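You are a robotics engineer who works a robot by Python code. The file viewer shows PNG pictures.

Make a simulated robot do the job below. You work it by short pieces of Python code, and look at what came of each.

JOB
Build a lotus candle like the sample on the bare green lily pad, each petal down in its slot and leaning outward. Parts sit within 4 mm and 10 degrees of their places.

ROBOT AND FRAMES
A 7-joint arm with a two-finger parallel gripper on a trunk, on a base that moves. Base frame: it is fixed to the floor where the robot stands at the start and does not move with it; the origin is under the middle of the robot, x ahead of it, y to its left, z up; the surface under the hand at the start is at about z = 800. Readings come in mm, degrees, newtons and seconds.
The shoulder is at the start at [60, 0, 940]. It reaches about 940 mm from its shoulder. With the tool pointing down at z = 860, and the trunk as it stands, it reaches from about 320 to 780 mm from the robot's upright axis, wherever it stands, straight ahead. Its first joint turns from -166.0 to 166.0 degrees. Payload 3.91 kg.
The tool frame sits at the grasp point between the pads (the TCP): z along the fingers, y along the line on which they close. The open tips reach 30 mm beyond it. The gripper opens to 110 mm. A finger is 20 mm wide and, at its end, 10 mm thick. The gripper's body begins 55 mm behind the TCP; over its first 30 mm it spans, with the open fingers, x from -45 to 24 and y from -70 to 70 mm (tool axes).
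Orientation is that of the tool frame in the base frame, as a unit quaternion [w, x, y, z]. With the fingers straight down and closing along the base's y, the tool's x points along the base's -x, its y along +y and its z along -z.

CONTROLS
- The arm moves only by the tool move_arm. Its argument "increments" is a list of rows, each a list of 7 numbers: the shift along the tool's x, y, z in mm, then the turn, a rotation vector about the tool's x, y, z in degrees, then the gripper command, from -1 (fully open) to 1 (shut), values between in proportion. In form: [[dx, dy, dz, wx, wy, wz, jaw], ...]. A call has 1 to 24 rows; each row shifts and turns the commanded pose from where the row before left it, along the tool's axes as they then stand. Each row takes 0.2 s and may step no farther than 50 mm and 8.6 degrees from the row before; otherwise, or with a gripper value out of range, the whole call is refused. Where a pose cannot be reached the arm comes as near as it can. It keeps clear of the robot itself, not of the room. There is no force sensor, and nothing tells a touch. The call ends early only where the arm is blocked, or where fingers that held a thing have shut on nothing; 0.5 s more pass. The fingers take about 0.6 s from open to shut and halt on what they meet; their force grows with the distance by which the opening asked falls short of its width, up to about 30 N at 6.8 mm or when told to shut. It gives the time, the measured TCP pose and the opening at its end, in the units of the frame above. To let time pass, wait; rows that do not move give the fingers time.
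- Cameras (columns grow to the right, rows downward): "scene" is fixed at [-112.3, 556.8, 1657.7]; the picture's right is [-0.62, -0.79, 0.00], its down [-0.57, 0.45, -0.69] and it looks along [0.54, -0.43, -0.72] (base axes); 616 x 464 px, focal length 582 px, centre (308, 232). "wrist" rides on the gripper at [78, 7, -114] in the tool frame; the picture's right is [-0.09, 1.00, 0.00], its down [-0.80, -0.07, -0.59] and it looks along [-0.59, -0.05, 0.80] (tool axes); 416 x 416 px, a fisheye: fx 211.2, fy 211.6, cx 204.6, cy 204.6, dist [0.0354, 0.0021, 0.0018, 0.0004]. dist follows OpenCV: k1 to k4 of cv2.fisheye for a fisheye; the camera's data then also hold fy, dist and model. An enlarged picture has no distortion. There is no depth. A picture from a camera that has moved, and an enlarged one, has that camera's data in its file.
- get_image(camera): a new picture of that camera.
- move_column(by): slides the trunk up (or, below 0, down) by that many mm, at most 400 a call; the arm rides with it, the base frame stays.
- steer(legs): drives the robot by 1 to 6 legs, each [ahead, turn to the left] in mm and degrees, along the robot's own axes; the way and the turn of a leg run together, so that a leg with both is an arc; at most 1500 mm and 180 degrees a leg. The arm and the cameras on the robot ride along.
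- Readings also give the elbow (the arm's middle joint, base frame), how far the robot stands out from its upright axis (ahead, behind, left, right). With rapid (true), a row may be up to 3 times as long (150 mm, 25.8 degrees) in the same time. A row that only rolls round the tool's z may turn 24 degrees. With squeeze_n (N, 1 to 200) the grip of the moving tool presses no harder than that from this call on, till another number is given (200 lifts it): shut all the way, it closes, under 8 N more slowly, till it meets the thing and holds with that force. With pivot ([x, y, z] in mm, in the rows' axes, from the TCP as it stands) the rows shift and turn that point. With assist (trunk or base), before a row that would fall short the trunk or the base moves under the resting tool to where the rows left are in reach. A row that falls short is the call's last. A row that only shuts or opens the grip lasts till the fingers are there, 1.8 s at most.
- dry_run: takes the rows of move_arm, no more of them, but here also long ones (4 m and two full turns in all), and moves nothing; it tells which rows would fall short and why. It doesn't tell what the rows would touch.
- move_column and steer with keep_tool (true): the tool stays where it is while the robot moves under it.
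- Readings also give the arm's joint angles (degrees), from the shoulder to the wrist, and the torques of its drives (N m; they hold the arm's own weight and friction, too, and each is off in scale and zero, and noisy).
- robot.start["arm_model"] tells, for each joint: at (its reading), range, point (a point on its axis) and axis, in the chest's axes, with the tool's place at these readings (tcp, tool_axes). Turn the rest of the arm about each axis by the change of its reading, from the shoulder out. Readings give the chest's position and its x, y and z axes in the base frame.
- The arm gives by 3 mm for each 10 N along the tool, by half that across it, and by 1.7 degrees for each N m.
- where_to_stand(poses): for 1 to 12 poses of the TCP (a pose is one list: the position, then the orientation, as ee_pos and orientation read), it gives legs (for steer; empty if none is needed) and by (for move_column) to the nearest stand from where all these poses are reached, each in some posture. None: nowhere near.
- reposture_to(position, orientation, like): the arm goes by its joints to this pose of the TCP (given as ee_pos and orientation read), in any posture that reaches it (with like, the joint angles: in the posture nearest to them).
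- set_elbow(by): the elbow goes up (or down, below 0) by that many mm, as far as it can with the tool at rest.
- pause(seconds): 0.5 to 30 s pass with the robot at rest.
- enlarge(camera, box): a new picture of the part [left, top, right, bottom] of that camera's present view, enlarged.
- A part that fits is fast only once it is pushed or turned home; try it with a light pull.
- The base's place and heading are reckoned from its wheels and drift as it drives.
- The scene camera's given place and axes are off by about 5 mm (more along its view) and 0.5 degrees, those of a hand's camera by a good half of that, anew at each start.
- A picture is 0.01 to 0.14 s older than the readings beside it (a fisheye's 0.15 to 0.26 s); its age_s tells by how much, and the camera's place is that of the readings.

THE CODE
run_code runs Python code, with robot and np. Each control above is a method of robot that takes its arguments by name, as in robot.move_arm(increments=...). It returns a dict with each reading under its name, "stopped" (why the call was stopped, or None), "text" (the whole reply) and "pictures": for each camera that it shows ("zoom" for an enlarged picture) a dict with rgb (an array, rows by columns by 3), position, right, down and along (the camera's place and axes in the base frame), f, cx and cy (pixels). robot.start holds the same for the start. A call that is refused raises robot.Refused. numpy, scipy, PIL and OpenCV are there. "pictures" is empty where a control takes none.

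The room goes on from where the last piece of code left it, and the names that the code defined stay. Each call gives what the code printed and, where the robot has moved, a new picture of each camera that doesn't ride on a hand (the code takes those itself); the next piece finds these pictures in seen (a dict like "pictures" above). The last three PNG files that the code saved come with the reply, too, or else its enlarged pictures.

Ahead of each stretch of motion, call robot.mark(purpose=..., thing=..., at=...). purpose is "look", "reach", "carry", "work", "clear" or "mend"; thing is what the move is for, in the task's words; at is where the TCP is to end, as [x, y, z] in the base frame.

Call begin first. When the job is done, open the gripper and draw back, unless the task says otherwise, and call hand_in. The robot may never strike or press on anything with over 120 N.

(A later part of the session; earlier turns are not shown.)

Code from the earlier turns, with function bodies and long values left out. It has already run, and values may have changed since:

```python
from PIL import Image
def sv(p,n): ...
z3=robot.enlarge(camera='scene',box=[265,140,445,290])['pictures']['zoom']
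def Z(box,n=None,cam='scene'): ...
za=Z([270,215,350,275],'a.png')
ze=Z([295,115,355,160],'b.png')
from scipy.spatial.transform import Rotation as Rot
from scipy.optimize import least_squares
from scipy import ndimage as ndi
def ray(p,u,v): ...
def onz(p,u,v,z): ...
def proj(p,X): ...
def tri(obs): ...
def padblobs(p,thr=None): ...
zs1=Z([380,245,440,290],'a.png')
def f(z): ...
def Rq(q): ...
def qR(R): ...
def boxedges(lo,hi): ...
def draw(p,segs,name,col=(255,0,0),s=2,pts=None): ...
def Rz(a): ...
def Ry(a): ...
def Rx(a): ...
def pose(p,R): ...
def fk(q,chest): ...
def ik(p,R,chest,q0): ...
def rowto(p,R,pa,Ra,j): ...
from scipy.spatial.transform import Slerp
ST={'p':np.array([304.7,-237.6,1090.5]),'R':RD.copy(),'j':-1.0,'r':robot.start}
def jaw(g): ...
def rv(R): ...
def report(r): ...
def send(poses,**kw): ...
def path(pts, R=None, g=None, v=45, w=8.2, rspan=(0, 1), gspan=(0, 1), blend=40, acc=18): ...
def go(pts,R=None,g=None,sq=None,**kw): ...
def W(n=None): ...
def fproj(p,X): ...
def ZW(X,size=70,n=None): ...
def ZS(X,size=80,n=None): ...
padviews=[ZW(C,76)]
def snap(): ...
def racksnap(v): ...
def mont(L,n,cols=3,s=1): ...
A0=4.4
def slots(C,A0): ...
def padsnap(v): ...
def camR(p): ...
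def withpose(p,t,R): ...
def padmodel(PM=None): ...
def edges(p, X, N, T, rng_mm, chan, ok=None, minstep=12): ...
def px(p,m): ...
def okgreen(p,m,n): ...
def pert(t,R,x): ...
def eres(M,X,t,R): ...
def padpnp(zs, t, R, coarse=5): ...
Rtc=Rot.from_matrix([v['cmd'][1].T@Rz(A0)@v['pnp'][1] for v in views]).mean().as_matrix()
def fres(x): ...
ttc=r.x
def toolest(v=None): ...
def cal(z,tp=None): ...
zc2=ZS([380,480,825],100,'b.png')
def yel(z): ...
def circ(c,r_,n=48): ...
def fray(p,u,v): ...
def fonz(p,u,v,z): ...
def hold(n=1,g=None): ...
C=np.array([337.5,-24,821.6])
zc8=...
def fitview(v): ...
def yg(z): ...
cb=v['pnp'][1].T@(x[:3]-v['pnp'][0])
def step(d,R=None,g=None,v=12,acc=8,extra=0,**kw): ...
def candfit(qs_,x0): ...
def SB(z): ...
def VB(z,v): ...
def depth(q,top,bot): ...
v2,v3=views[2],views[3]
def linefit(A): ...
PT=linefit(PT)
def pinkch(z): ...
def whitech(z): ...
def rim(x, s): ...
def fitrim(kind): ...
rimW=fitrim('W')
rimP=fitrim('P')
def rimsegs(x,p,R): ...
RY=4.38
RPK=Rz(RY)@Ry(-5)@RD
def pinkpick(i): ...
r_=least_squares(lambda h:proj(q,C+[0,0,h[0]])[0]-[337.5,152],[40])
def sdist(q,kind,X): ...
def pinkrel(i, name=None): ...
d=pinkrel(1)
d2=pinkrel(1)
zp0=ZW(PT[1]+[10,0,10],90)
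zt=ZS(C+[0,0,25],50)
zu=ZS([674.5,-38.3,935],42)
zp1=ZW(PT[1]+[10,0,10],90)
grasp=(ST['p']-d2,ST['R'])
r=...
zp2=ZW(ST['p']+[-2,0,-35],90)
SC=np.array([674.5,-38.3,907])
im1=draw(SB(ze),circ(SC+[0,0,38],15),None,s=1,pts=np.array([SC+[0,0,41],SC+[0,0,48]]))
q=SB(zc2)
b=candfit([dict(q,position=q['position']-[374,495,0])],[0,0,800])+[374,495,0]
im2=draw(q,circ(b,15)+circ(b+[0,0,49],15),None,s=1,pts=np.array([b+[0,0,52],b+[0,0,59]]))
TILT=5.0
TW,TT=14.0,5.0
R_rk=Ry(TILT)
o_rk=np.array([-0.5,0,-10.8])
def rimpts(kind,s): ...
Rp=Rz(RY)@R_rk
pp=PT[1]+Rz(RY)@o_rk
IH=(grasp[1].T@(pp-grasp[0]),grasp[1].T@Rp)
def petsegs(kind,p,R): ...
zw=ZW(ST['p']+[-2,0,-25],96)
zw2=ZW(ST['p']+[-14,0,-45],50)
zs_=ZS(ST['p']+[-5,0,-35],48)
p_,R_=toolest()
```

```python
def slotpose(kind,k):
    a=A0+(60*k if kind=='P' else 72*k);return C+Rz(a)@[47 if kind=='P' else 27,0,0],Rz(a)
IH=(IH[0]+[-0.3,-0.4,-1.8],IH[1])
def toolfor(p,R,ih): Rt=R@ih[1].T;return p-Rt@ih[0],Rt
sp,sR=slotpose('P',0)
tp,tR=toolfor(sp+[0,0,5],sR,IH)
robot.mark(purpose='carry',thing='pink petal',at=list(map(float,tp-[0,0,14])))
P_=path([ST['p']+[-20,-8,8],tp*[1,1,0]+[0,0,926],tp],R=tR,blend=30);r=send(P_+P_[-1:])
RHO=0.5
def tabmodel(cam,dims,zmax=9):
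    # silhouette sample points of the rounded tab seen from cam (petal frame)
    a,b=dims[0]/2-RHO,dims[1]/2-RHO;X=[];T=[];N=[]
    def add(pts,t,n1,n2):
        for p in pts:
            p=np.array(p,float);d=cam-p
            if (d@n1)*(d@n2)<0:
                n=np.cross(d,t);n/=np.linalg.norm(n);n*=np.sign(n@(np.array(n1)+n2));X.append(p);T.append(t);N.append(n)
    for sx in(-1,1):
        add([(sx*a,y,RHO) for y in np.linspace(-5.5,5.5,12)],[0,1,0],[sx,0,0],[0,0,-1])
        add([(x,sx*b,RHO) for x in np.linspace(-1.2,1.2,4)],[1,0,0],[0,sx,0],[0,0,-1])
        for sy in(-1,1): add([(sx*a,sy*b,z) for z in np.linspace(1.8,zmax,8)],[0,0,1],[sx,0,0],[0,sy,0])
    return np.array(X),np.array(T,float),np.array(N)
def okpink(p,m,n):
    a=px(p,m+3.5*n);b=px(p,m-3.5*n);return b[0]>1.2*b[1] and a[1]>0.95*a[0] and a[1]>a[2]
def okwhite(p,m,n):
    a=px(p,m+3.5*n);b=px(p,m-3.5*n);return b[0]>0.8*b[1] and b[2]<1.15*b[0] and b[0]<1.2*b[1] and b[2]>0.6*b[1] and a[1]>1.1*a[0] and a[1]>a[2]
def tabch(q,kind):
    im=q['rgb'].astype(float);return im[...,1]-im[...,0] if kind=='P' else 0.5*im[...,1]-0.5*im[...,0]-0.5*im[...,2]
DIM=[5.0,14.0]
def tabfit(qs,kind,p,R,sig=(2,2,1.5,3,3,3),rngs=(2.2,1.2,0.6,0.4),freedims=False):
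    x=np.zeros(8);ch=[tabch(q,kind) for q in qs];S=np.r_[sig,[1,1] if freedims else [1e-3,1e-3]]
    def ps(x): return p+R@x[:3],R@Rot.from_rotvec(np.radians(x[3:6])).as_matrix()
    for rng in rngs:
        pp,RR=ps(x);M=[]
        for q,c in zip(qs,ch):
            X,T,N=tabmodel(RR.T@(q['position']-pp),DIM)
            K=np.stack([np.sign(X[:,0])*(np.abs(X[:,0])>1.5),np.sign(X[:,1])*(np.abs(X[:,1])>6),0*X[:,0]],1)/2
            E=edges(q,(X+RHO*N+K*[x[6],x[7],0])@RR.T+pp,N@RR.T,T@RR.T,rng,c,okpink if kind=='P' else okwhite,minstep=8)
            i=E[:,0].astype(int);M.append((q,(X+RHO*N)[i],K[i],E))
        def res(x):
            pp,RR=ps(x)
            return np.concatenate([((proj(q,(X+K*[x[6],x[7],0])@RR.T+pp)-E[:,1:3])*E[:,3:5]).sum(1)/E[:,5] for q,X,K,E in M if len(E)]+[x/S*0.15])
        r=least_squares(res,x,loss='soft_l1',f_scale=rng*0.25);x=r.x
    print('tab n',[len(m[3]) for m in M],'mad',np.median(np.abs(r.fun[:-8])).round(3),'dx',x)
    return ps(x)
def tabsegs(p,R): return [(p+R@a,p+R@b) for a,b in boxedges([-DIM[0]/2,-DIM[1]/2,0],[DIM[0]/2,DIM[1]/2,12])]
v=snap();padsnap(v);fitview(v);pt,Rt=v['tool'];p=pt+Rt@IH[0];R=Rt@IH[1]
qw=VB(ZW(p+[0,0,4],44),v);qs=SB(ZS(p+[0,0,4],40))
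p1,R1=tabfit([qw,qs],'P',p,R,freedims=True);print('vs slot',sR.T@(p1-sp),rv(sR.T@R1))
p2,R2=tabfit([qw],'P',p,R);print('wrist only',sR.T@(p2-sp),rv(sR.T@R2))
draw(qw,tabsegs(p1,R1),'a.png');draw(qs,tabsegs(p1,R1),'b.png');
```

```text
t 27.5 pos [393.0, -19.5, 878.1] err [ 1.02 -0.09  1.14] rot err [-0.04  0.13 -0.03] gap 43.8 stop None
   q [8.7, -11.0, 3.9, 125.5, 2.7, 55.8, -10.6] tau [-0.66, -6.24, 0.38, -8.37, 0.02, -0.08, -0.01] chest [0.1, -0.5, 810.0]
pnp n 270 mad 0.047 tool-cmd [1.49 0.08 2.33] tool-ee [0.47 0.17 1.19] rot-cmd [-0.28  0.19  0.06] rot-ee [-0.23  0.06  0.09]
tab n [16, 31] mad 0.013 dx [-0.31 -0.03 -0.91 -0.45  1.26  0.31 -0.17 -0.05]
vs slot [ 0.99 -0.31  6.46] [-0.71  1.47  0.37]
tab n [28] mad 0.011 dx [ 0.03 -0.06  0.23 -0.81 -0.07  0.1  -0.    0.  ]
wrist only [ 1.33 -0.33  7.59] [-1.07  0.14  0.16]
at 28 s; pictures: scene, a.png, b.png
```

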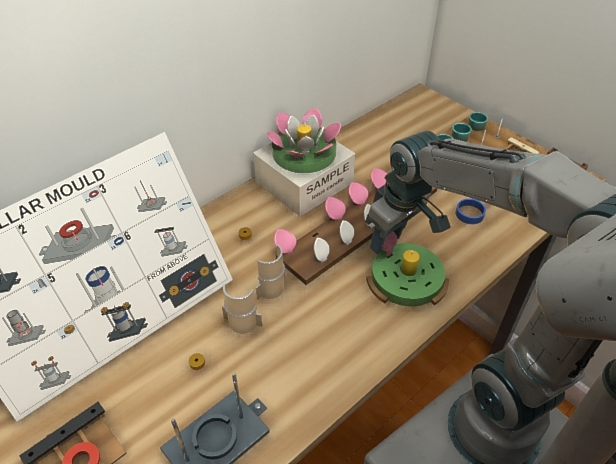

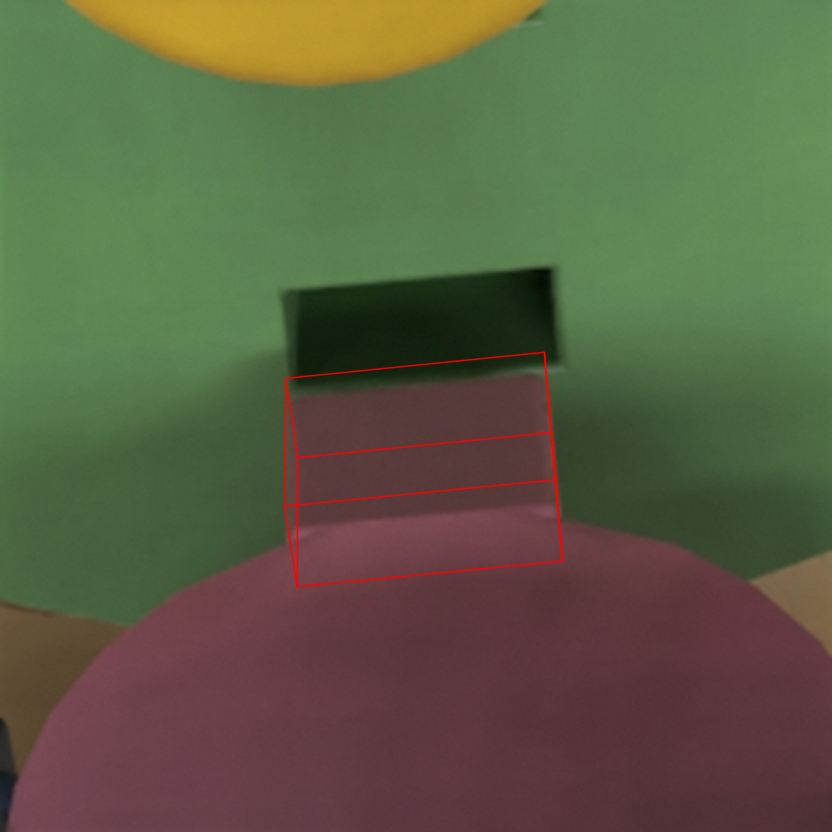

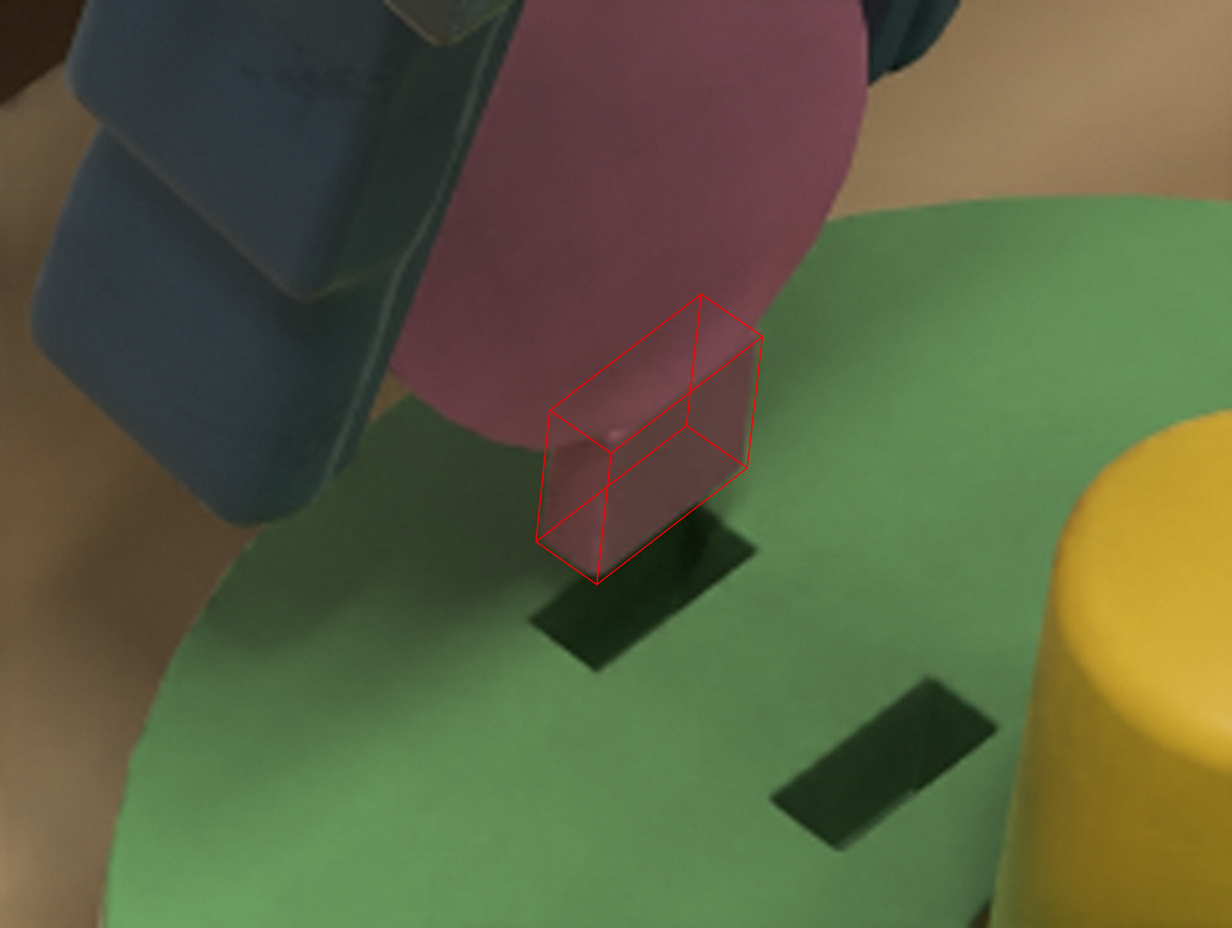

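```python
r=robot.pause(seconds=0.5);report(r)
v=snap();padsnap(v);fitview(v);pt,Rt=v['tool'];p=pt+Rt@IH[0];R=Rt@IH[1]
qw=VB(ZW(p+[0,0,4],44),v);qs=SB(ZS(p+[0,0,4],40))
p1,R1=tabfit([qw,qs],'P',p,R,freedims=True);print('vs slot',sR.T@(p1-sp),rv(sR.T@R1))
p2,R2=tabfit([qw],'P',p,R);print('wrist only',sR.T@(p2-sp),rv(sR.T@R2))
draw(qw,tabsegs(p1,R1),'a.png');draw(qs,tabsegs(p1,R1),'b.png');
```

```text
t 28.0 pos [393.0, -19.4, 878.6] err [1.02 0.01 1.64] rot err [-0.04  0.13 -0.03] gap 43.8 stop None
   q [8.7, -11.0, 3.9, 125.5, 2.7, 55.9, -10.6] tau [-0.28, -6.25, 0.25, -8.32, 0.02, -0.07, -0.02] chest [0.0, -0.4, 810.0]
pnp n 263 mad 0.048 tool-cmd [1.73 0.23 0.88] tool-ee [ 0.7   0.22 -0.76] rot-cmd [-0.3   0.16  0.07] rot-ee [-0.26  0.03  0.1 ]
tab n [28, 31] mad 0.014 dx [-0.61 -0.01  1.   -0.64  1.19  0.06 -0.22 -0.08]
vs slot [ 0.98 -0.18  6.91] [-0.93  1.37  0.13]
tab n [28] mad 0.009 dx [ 0.07 -0.08  0.12 -0.82 -0.04 -0.21 -0.    0.  ]
wrist only [ 1.65 -0.24  6.02] [-1.11  0.14 -0.13]
at 28 s; pictures: scene, a.png, b.png
```

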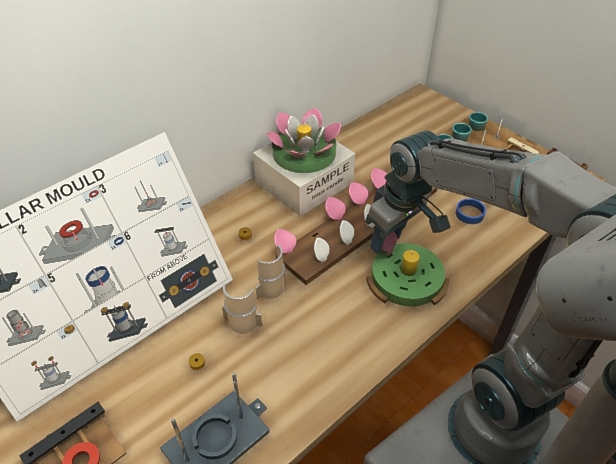

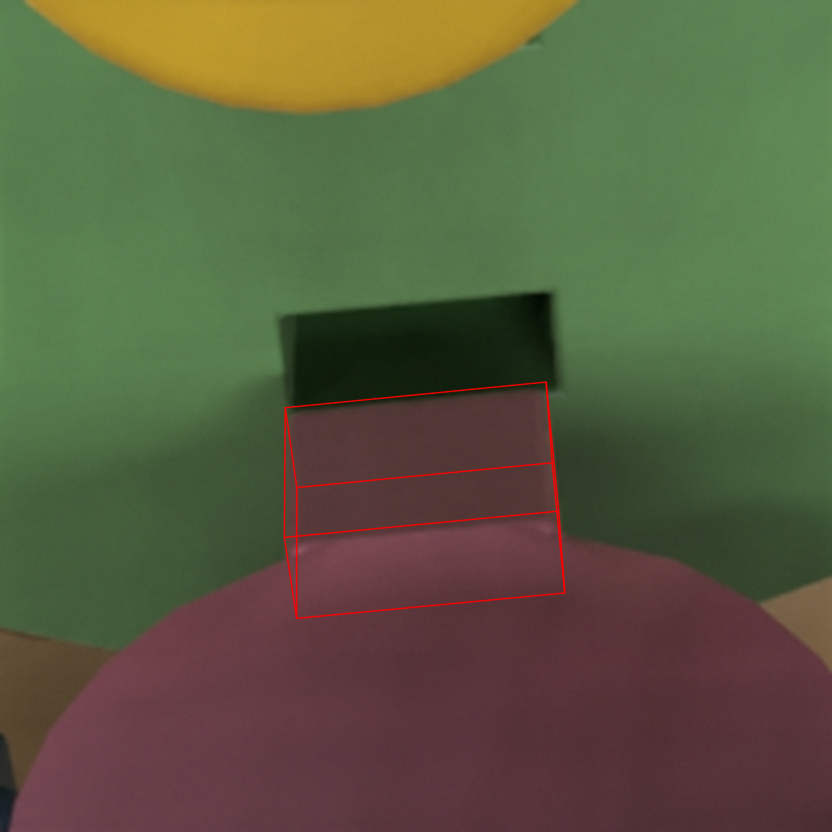

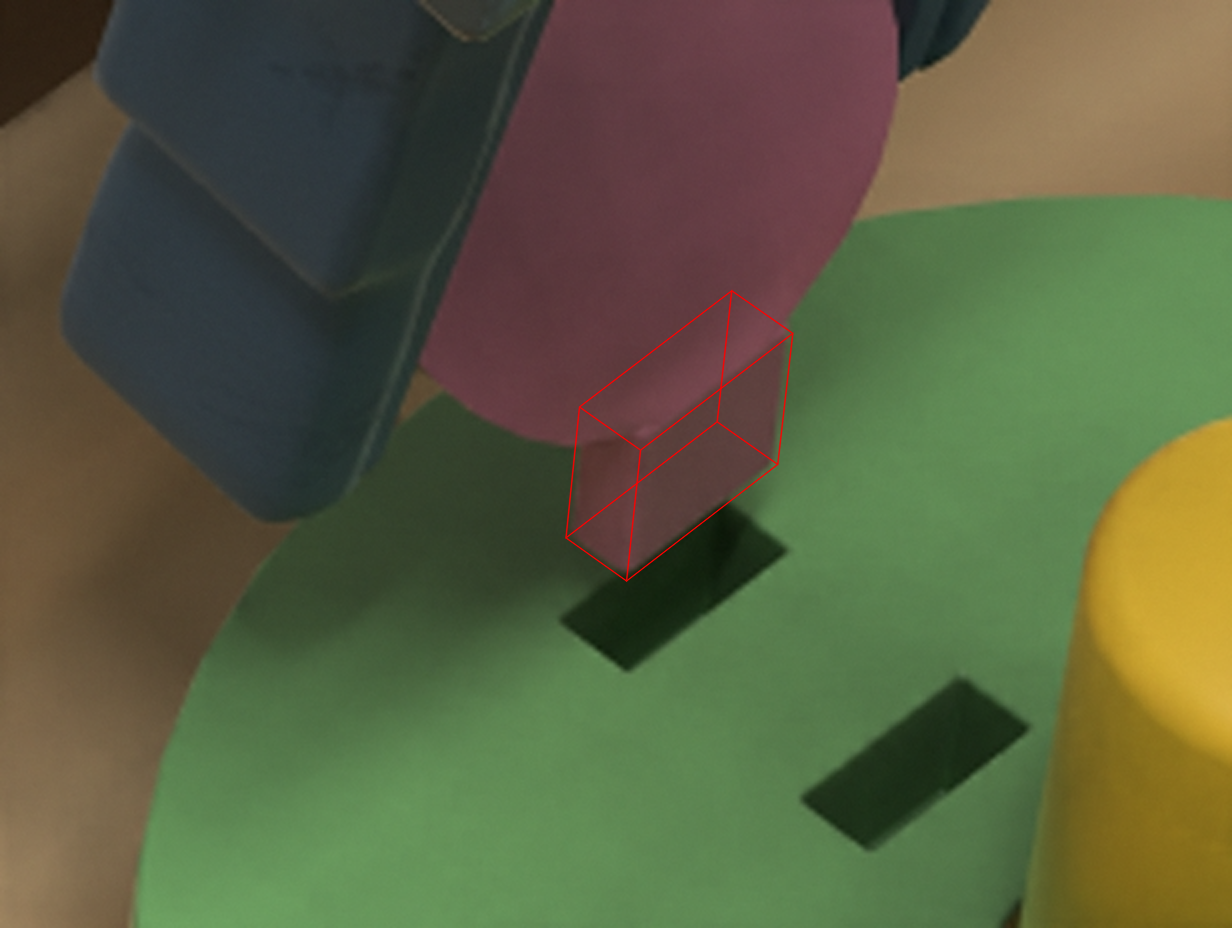

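```python
RHO=0.6
def measure(kind,k,ih,refit=True,sig=(1.5,1.5,1.0,2,2,2),rngs=(1.6,0.9,0.5),pic=None):
    sp,sR=slotpose(kind,k)
    v=snap();padsnap(v);fitview(v);pt,Rt=v['tool'];p=pt+Rt@ih[0];R=Rt@ih[1]
    qw=VB(ZW(p+[0,0,4],44),v);qs=SB(ZS(p+[0,0,4],40));v['tab']=(qw,qs)
    if refit: p,R=tabfit([qw,qs],kind,p,R,sig=sig,rngs=rngs);ih=(Rt.T@(p-pt),Rt.T@R)
    e=sR.T@(p-sp);print('TAB vs slot',e,rv(sR.T@R))
    if pic: Image.fromarray(np.hstack([draw(qw,tabsegs(p,R),None),draw(qs,tabsegs(p,R),None)[48:880,200:1032]])).resize((1248,624)).save(pic)
    return v,ih,e
def aim(kind,k,v,ih,e,turn=True):
    sp,sR=slotpose(kind,k);pt,Rt=v['tool']
    tp,tR=toolfor(sp+sR@np.array(e,float),sR if turn else Rt@ih[1],ih)
    return ST['p']+tp-pt,tR@Rt.T@ST['R']
def settle(P_,n=2): return P_+P_[-1:]*n
IH=(Rt.T@(p1-pt),Rt.T@R1);print(IH[0],rv(IH[1]))
cp,cR=aim('P',0,v,IH,[0,0,1.5]);r=send(settle(path([cp],cR,v=5,acc=4)))
v,IH2,e=measure('P',0,IH,pic='a.png');print(IH2[0],rv(IH2[1]))
if np.abs(e[:2]).max()<0.4:
    cp,cR=aim('P',0,v,IH2,[e[0]/2,e[1]/2,-9.2],False);r=send(settle(path([cp],cR,v=4,acc=2.5),1))
    v,_,e=measure('P',0,IH2,False,pic='b.png')
```

```text
[16.72 -0.41 47.17] [  -0.18 -168.81   -0.94]
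t 29.1 pos [390.9, -19.8, 872.0] err [1.03 0.42 0.26] rot err [-0.11  0.07  0.18] gap 43.8 stop None
   q [8.7, -11.7, 3.0, 127.3, 4.3, 53.3, -12.3] tau [-0.18, -5.94, 0.32, -8.34, -0.04, -0.07, -0.02] chest [0.0, -0.4, 810.0]
pnp n 253 mad 0.045 tool-cmd [ 1.82  0.09 -0.3 ] tool-ee [ 0.79 -0.33 -0.56] rot-cmd [-0.36 -0.16  0.2 ] rot-ee [-0.24 -0.23  0.02]
tab n [28, 30] mad 0.04 dx [ 0.06  0.06 -0.06  0.55 -0.06  0.63 -0.   -0.  ]
TAB vs slot [ 0.42 -0.17  0.22] [ 0.47 -0.37  0.76]
[16.67 -0.36 47.24] [  -1.02 -168.86   -0.04]
at 29 s; pictures: scene, a.png
```

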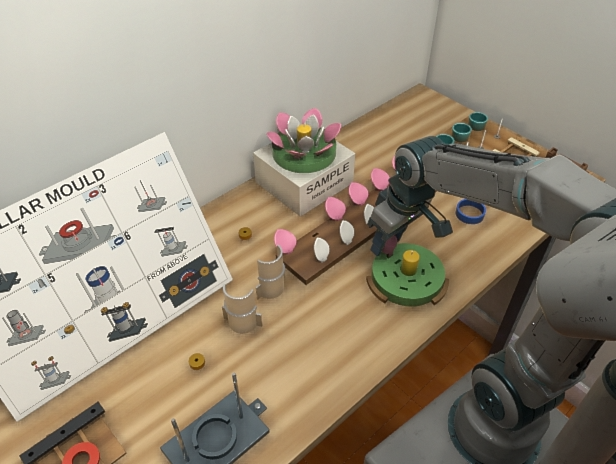

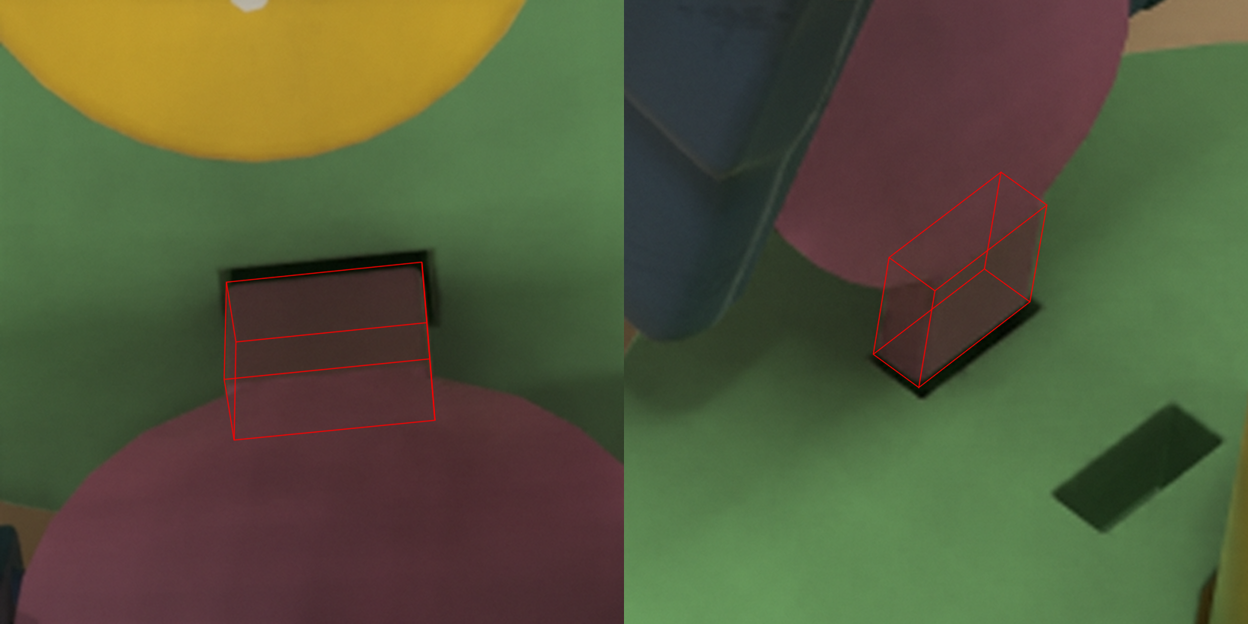

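```python
def insert(kind,k,v,ih,e,depth=9.0,pic='b.png'):
    c0,cR=aim(kind,k,v,ih,[0,0,min(e[2],max(1.0,e[2]-1.5))],False);c1,_=aim(kind,k,v,ih,[0,0,-depth],False)
    P_=[(c0+(c1-c0)*t,cR,ST['j']) for t in (0,0.2,0.5,0.82,1,1)]
    r=send(P_);return measure(kind,k,ih,False,pic=pic)
v,_,e=insert('P',0,v,IH2,e)
```

```text
t 30.4 pos [390.6, -19.9, 862.5] err [ 1.15  0.18 -0.02] rot err [-0.11  0.07  0.18] gap 43.8 stop None
   q [8.6, -11.2, 3.0, 128.4, 4.3, 51.7, -12.3] tau [-0.21, -5.89, 0.13, -8.08, 0.15, -0.17, -0.06] chest [0.0, -0.5, 810.0]
pnp n 224 mad 0.037 tool-cmd [2.32 0.38 1.06] tool-ee [1.17 0.2  1.08] rot-cmd [-0.33 -0.09  0.24] rot-ee [-0.21 -0.15  0.06]
TAB vs slot [ 0.46  0.27 -7.62] [ 0.5 -0.3  0.8]
at 30 s; pictures: scene, b.png
```

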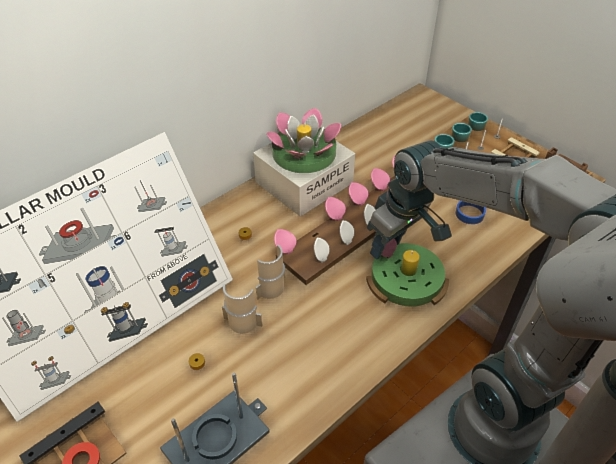

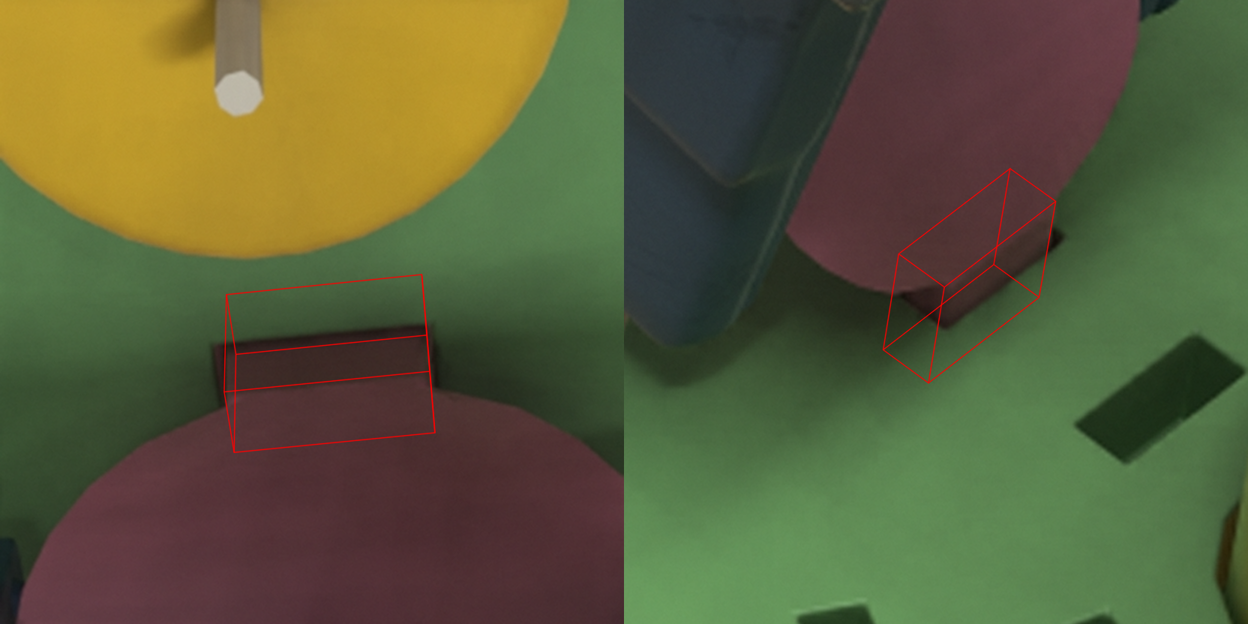

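```python
zh=Z([225,240,315,305],'a.png')
print(tri([(SB(za),62,230),(VB(padviews[2],v2),322.5,386.5)]),tri([(SB(z3),7,372),(VB(padviews[2],v2),322.5,386.5)]),tri([(SB(za),62,230),(VB(padviews[2],v2),380,409)]))
```

```text
(array([465.92, 172.47, 896.31]), [13.481176138802883, 13.48117613880266]) (array([477.24, 210.64, 872.94]), [12.412424683369196, 12.412424683369293]) (array([463.83, 181.6 , 918.82]), [1.376834422665689, 1.376834422665666])
at 30 s; pictures: a.png
```

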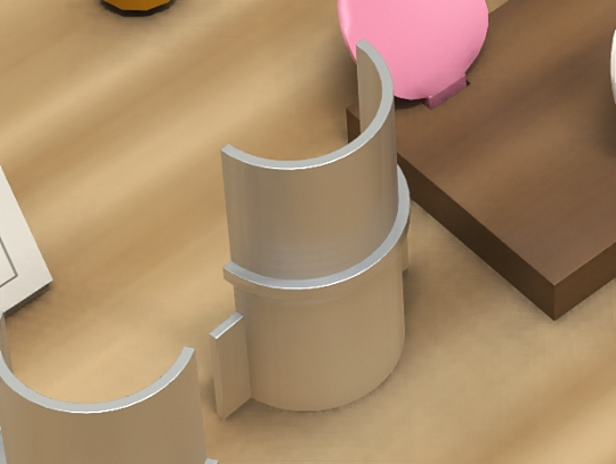

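```python
q=SB(zh)
def cfit(P): return least_squares(lambda c:np.hypot(P[:,0]-c[0],P[:,1]-c[1])-c[2],[P[:,0].mean()+10,P[:,1].mean(),25]).x
print('base',cfit(np.array([onz(q,u,v,800) for u,v in [(252,401),(275,408),(305,411),(340,406),(370,393),(392,374),(403,350)]])))
top=[(223,151),(250,164),(290,169),(330,162),(365,143),(387,115),(393,85),(383,58),(363,41)]
for z in(890,900,910,920): print(z,cfit(np.array([onz(q,u,v,z) for u,v in top])),onz(q,363,41,z),onz(q,223,151,z))
sv(zh,'a.png')
```

```text
base [478.73 195.65  27.25]
890 [484.35 191.44  25.9 ] [488.   166.17 890.  ] [479.16 216.85 890.  ]
900 [476.72 196.27  25.56] [480.32 171.33 900.  ] [471.6  221.35 900.  ]
910 [469.08 201.09  25.22] [472.64 176.48 910.  ] [464.03 225.84 910.  ]
920 [461.45 205.92  24.88] [464.95 181.64 920.  ] [456.47 230.34 920.  ]
at 30 s; pictures: a.png
```

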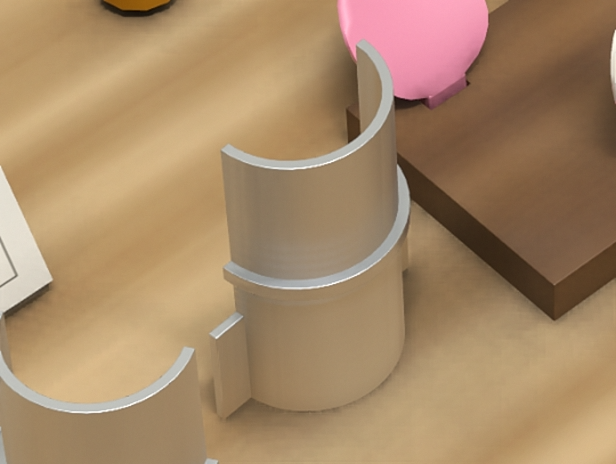

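```python
OFFR=np.array([2.3,-0.9,0.0]);OFFP=np.array([1.9,0.3,0.3])
def release_to_pink(i,last,name='a.png'):
    robot.mark(purpose='clear',thing='pink petal',at=list(map(float,ST['p']+[0,0,50])))
    r=send(hold(1,50.5))
    tp=pinkpick(i)-OFFR
    robot.mark(purpose='reach',thing='pink petal',at=list(map(float,tp)))
    a=last;R0_=ST['R'];Rl=Rz(-a)@R0_;sl=Slerp([0,1],Rot.from_matrix([Rl,RPK]))
    pts=[ST['p']*[1,1,0]+[0,0,925],tp*[1,1,0]+[0,0,925],tp+[0,0,22]]
    L=np.linalg.norm(np.diff([ST['p']]+pts,axis=0),axis=1).sum()-14
    P_=path(pts,R=lambda t:Rz(a*(1-t))@sl(t).as_matrix(),g=57,rspan=(42/L,1-20/L),gspan=(50/L,0.7),blend=20,acc=15)
    r=send(settle(P_));return pinkrel(i,name)
def placedpic(n='b.png',done=[]):
    z=ZS(C+[0,0,20],110);S=[]
    for kind,k in done: S+=rimsegs(rimP if kind=='P' else rimW,*slotpose(kind,k))
    draw(SB(z),S,n)
done=[('P',0)]
d=release_to_pink(0,0);placedpic('b.png',done)
```

```text
t 31.0 pos [390.4, -20.1, 862.4] err [ 0.95 -0.02 -0.12] rot err [-0.11  0.07  0.18] gap 51.1 stop None
   q [8.7, -11.2, 3.0, 128.5, 4.3, 51.7, -12.4] tau [-0.57, -5.49, 0.61, -8.39, 0.04, -0.15, -0.02] chest [0.0, -0.4, 810.0]
t 33.6 pos [524.8, 120.1, 876.5] err [-2.07 -2.09  0.27] rot err [ 0.17 -0.27 -0.13] gap 57.0 stop None
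   q [0.5, 13.7, 18.2, 98.1, -6.0, 63.9, 15.2] tau [-0.53, -14.96, 1.14, -7.91, -0.01, -0.07, 0.02] chest [0.0, -0.4, 810.1]
petal offset [-1.43  3.01  0.  ] 0.1
at 34 s; pictures: scene, a.png, b.png
```

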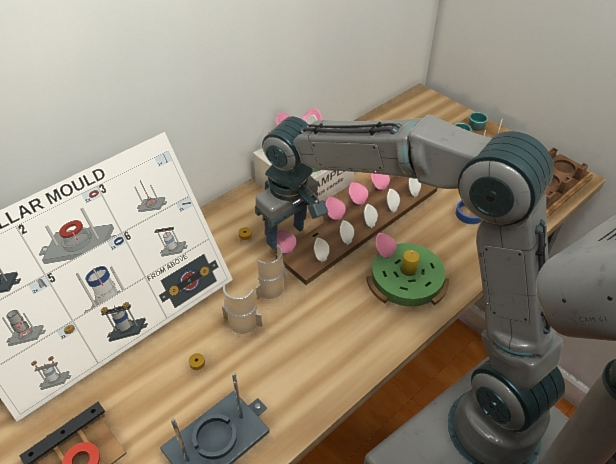

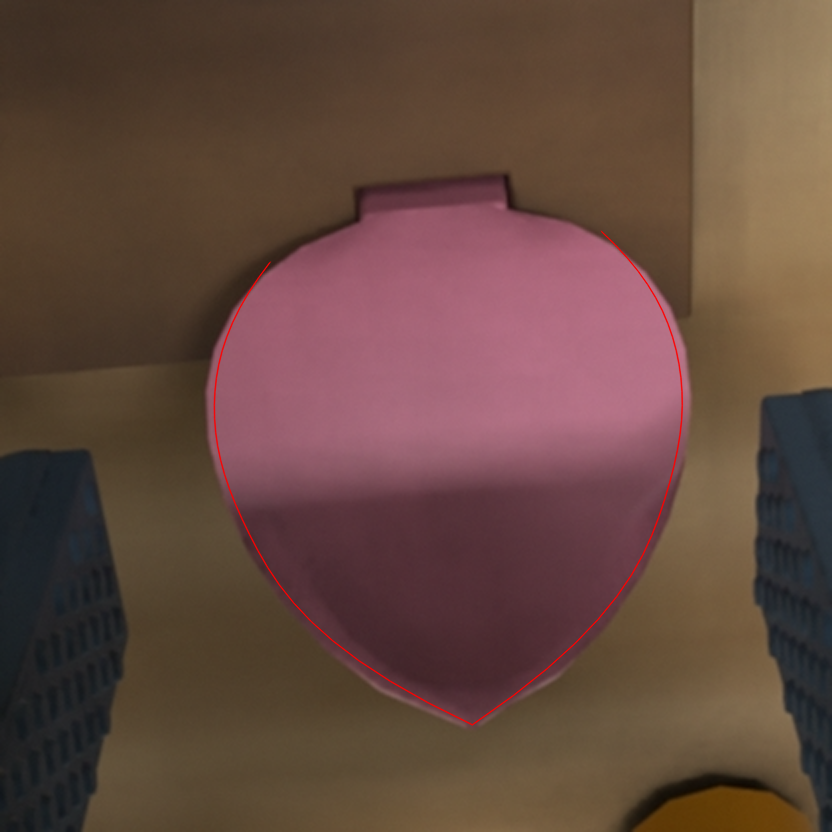

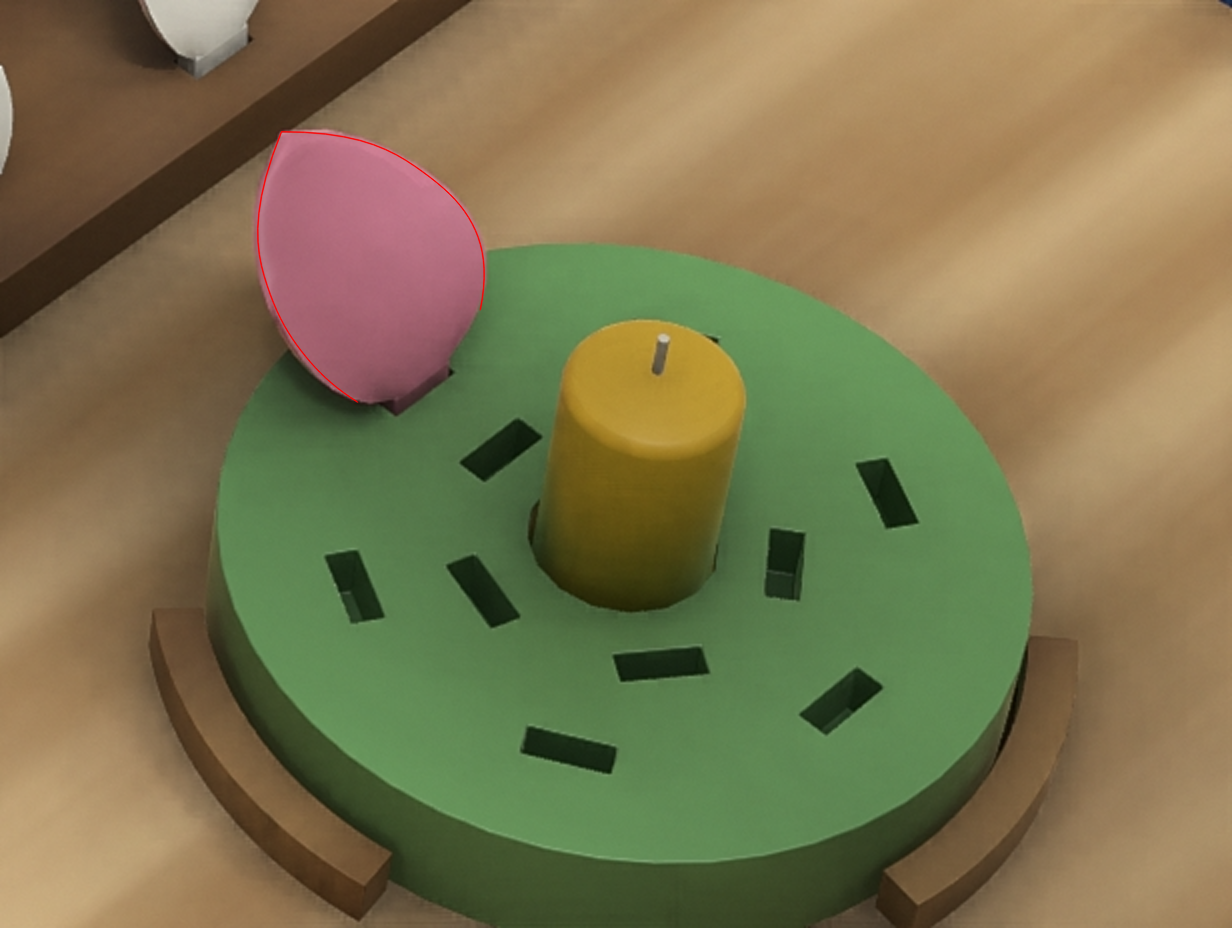

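```python
IHP=(np.array([16.7,0,47.2]),Ry(-168.9))
def pick_pink(i,d):
    r=send(settle(path([pinkpick(i)+d],g=52,v=12,acc=6),1))
    d2=pinkrel(i);dd=Rz(-RY)@(pinkpick(i)+d2-ST['p']);print('left to centre',dd)
    assert np.abs(dd).max()<3.5
    p=ST['p']+Rz(RY)@(dd*[0.5,1,0])
    r=send(([(p,RPK,ST['j'])] if abs(dd[1])>0.35 else [])+[(p if abs(dd[1])>0.35 else ST['p'],RPK,1.0)],squeeze_n=12)
    assert 41<r['finger_gap']<46
def carry_pink(k,a,h=4.5):
    sp,sR=slotpose('P',k);tp,tR=toolfor(sp+[0,0,h],sR,IHP);tp=tp-OFFP
    robot.mark(purpose='carry',thing='pink petal',at=list(map(float,tp-[0,0,h+9])))
    sl=Slerp([0,1],Rot.from_matrix([ST['R'],Rz(-a)@tR]))
    pts=[ST['p']+Rz(RY)@[1.2,0,14],ST['p']*[1,1,0]+[0,0,938],tp*[1,1,0]+[0,0,938],tp]
    L=np.linalg.norm(np.diff([ST['p']]+pts,axis=0),axis=1).sum()-14
    P_=path(pts,R=lambda t:Rz(a*t)@sl(t).as_matrix(),rspan=(55/L,1-45/L),blend=20,acc=11)
    rows=[];p,R=ST['p'],ST['R']
    for pp,RR,j in P_[::-1][::2][::-1]: rows.append(rowto(pp,RR,p,R,j));p,R=pp,RR
    t=robot.dry_run(increments=rows)['text'];print(len(P_),t);assert 'every row is in reach' in t
    return send(settle(P_))
pick_pink(0,d);carry_pink(1,60)
v,IH,e=measure('P',1,IHP,rngs=(2.2,1.2,0.6),pic='a.png');print(IH[0],rv(IH[1]));w=W('b.png')
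```

```text
t 34.9 pos [528.4, 124.4, 854.9] err [0.67 0.11 0.67] rot err [ 0.05 -0.28 -0.13] gap 51.1 stop None
   q [-0.2, 15.2, 18.1, 100.0, -6.7, 60.6, 16.3] tau [-0.7, -15.31, 1.42, -7.82, 0.01, -0.08, -0.02] chest [0.0, -0.4, 810.1]
petal offset [-2.65  0.78  0.  ] 0.1
left to centre [-1.38 -2.12  0.  ]
t 36.0 pos [528.1, 123.0, 856.0] err [0.89 0.88 1.77] rot err [-0.06 -0.28 -0.14] gap 44.0 stop None
   q [-0.1, 15.0, 18.1, 100.1, -6.7, 60.7, 16.2] tau [-1.33, -15.61, 1.48, -7.13, 0.18, 0.12, -0.01] chest [0.1, -0.4, 810.1]
14 every row is in reach
t 39.3 pos [358.9, 26.4, 875.8] err [-0.16  1.73  0.47] rot err [-0.1   0.06 -0.08] gap 44.0 stop None
   q [7.7, -13.5, 4.9, 128.1, 12.7, 61.5, -72.8] tau [-0.36, -5.35, 0.05, -7.97, 0.22, 0.05, 0.0] chest [0.0, -0.4, 810.1]
pnp n 220 mad 0.044 tool-cmd [ 2.59  0.46 -0.14] tool-ee [ 2.75 -1.27 -0.6 ] rot-cmd [-0.34 -0.28 -0.06] rot-ee [-0.24 -0.34  0.03]
tab n [28, 0] mad 0.017 dx [-1.13 -0.38 -1.7  -0.43  0.12  0.3   0.   -0.  ]
TAB vs slot [-0.85 -1.28  2.39] [-0.83  0.31  0.25]
[18.14 -0.38 48.65] [  -0.51 -168.78   -0.59]
at 39 s; pictures: scene, a.png, b.png
```

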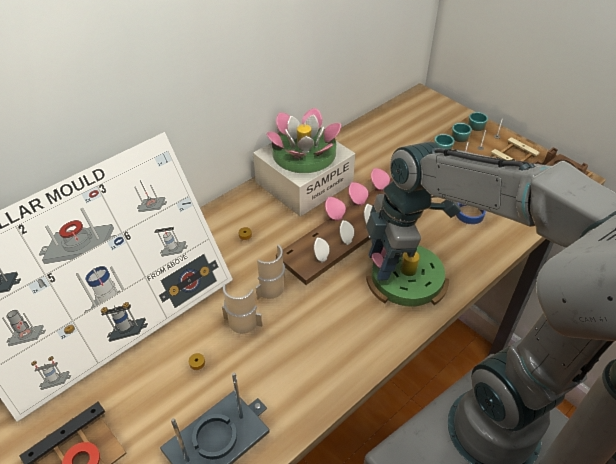

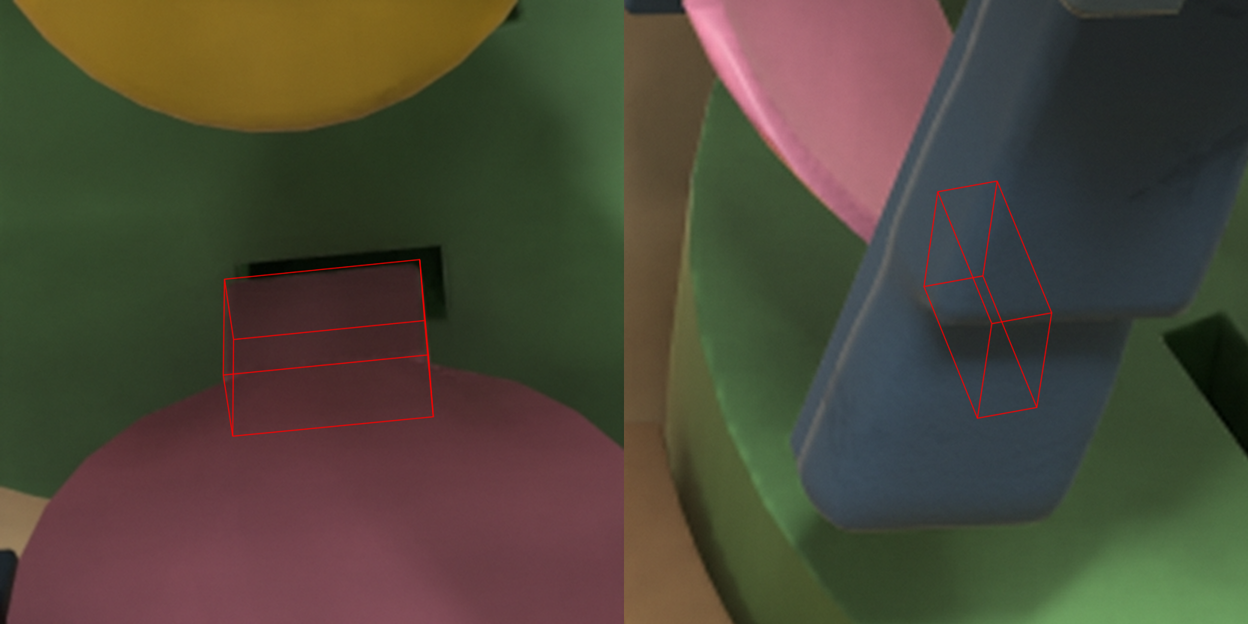

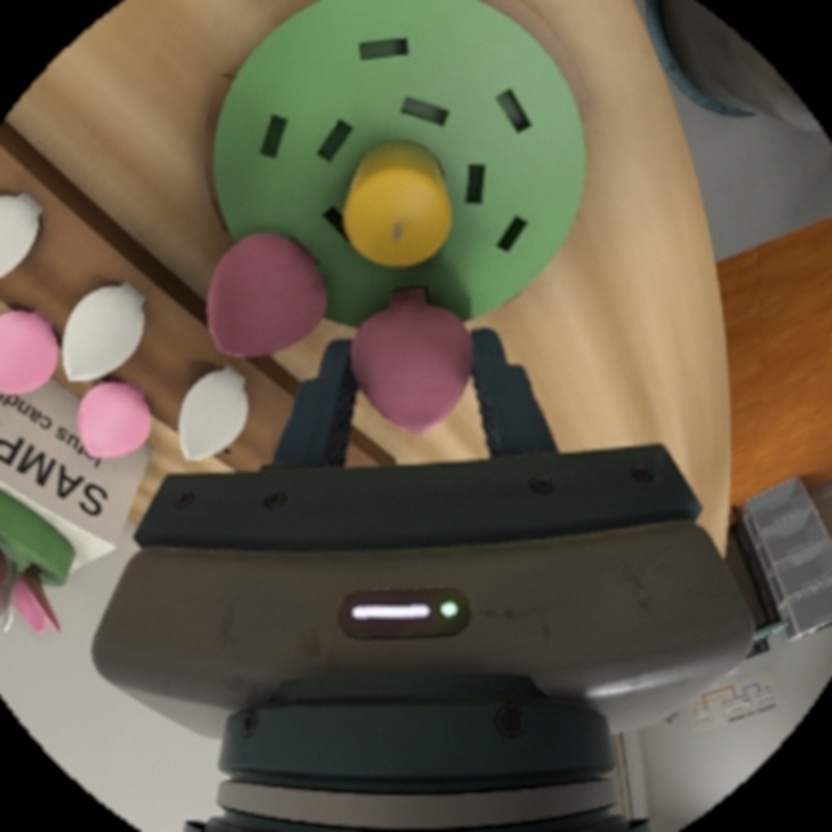

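```python
DIM=[4.9,13.92]
IHref=(np.array([16.70,-0.39,47.2]),Rot.from_rotvec(np.radians([-0.6,-168.83,-0.5])).as_matrix())
def bladech(q,kind):
    im=q['rgb'].astype(float);return im[...,1]-(im[...,0]+im[...,2])/2 if kind=='P' else tabch(q,kind)
def okblade(p,m,n):
    a=px(p,m+3.5*n);b=px(p,m-3.5*n);return b[0]>1.3*b[1] and b[2]>b[1] and a[1]>a[2]*1.1
s=np.linspace(0,0.93,40);X=rimpts('P',s);T=rimpts('P',s+0.001)-X;T/=np.linalg.norm(T,axis=1)[:,None]
q=withpose(zw,IHref[1].T@(ttc-IHref[0]),IHref[1].T@Rtc)
N=np.cross(T,X-q['position']);N/=np.linalg.norm(N,axis=1)[:,None];N*=np.sign(((X-X.mean(0))*N).sum(1))[:,None]
E=edges(q,X+0.8*N,N,T,1.8,bladech(q,'P'),okblade,8);i=E[:,0].astype(int);Xb=X[i]+0.8*N[i]
for _ in range(2): Xb=Xb+N[i]*(((E[:,1:3]-proj(q,Xb))*E[:,3:5]).sum(1)/E[:,5])[:,None]
BL={'P':(Xb,N[i],T[i])};print(len(Xb))
def tabfit(qs,kind,p,R,sig=(2,2,1.5,3,3,3),rngs=(2.2,1.2,0.6,0.4),qb=None):
    x=np.zeros(6);ch=[tabch(q,kind) for q in qs];S=np.array(sig,float)
    piv=np.array([8,0,28.]) if kind=='P' else np.array([10,0,45.])
    def ps(x):
        Q=Rot.from_rotvec(np.radians(x[3:6])).as_matrix();return p+R@(x[:3]+piv-Q@piv),R@Q
    for rng in rngs:
        pp,RR=ps(x);M=[]
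        for q,c in zip(qs,ch):
            X,T,N=tabmodel(RR.T@(q['position']-pp),DIM)
            E=edges(q,(X+RHO*N)@RR.T+pp,N@RR.T,T@RR.T,rng,c,okpink if kind=='P' else okwhite,minstep=6)
            M.append((q,(X+RHO*N)[E[:,0].astype(int)],E))
        if qb is not None and kind in BL:
            X,N,T=BL[kind];E=edges(qb,X@RR.T+pp,N@RR.T,T@RR.T,rng,bladech(qb,kind),okblade if kind=='P' else okwhite,6);M.append((qb,X[E[:,0].astype(int)],E))
        def res(x):
            pp,RR=ps(x)
            return np.concatenate([((proj(q,X@RR.T+pp)-E[:,1:3])*E[:,3:5]).sum(1)/E[:,5] for q,X,E in M if len(E)]+[x/S*0.15])
        r=least_squares(res,x+1e-3,loss='soft_l1',f_scale=rng*0.25);x=r.x
    print('tab n',[len(m[2]) for m in M],'mad',np.median(np.abs(r.fun[:-6])).round(3),'dx',x)
    return ps(x)
def measure(kind,k,ih,refit=True,sig=(1.5,1.5,1.0,2,2,2),rngs=(1.6,0.9,0.5),pic=None):
    sp,sR=slotpose(kind,k)
    v=snap();padsnap(v);fitview(v);pt,Rt=v['tool'];p=pt+Rt@ih[0];R=Rt@ih[1]
    qw=VB(ZW(p+[0,0,4],44),v);qs=SB(ZS(p+[0,0,4],40));qb=VB(ZW(p+R@[12,0,30],96),v);v['tab']=(qw,qs,qb)
    if refit: p,R=tabfit([qw,qs] if refit!='blade' else [],kind,p,R,sig=sig,rngs=rngs,qb=qb);ih=(Rt.T@(p-pt),Rt.T@R)
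    e=sR.T@(p-sp);print('TAB vs slot',e,rv(sR.T@R),'in hand',ih[0],rv(ih[1]))
    if pic: Image.fromarray(np.hstack([draw(qw,tabsegs(p,R),None),draw(qs,tabsegs(p,R),None)[48:880,200:1032]])).resize((1248,624)).save(pic)
    return v,ih,e
v,IH,e=measure('P',1,IHP,rngs=(2.2,1.2,0.6,0.4),pic='a.png')
```

```text
43
pnp n 220 mad 0.044 tool-cmd [ 2.59  0.47 -0.15] tool-ee [ 2.75 -1.26 -0.62] rot-cmd [-0.34 -0.27 -0.06] rot-ee [-0.24 -0.33  0.03]
tab n [29, 0, 41] mad 0.029 dx [-2.07 -0.15 -1.59 -0.2  -2.08  0.72]
TAB vs slot [-0.76 -1.24  2.22] [-0.59 -1.89  0.67] in hand [18.08 -0.34 48.82] [  -1.1  -170.98   -0.19]
at 39 s; pictures: a.png
```

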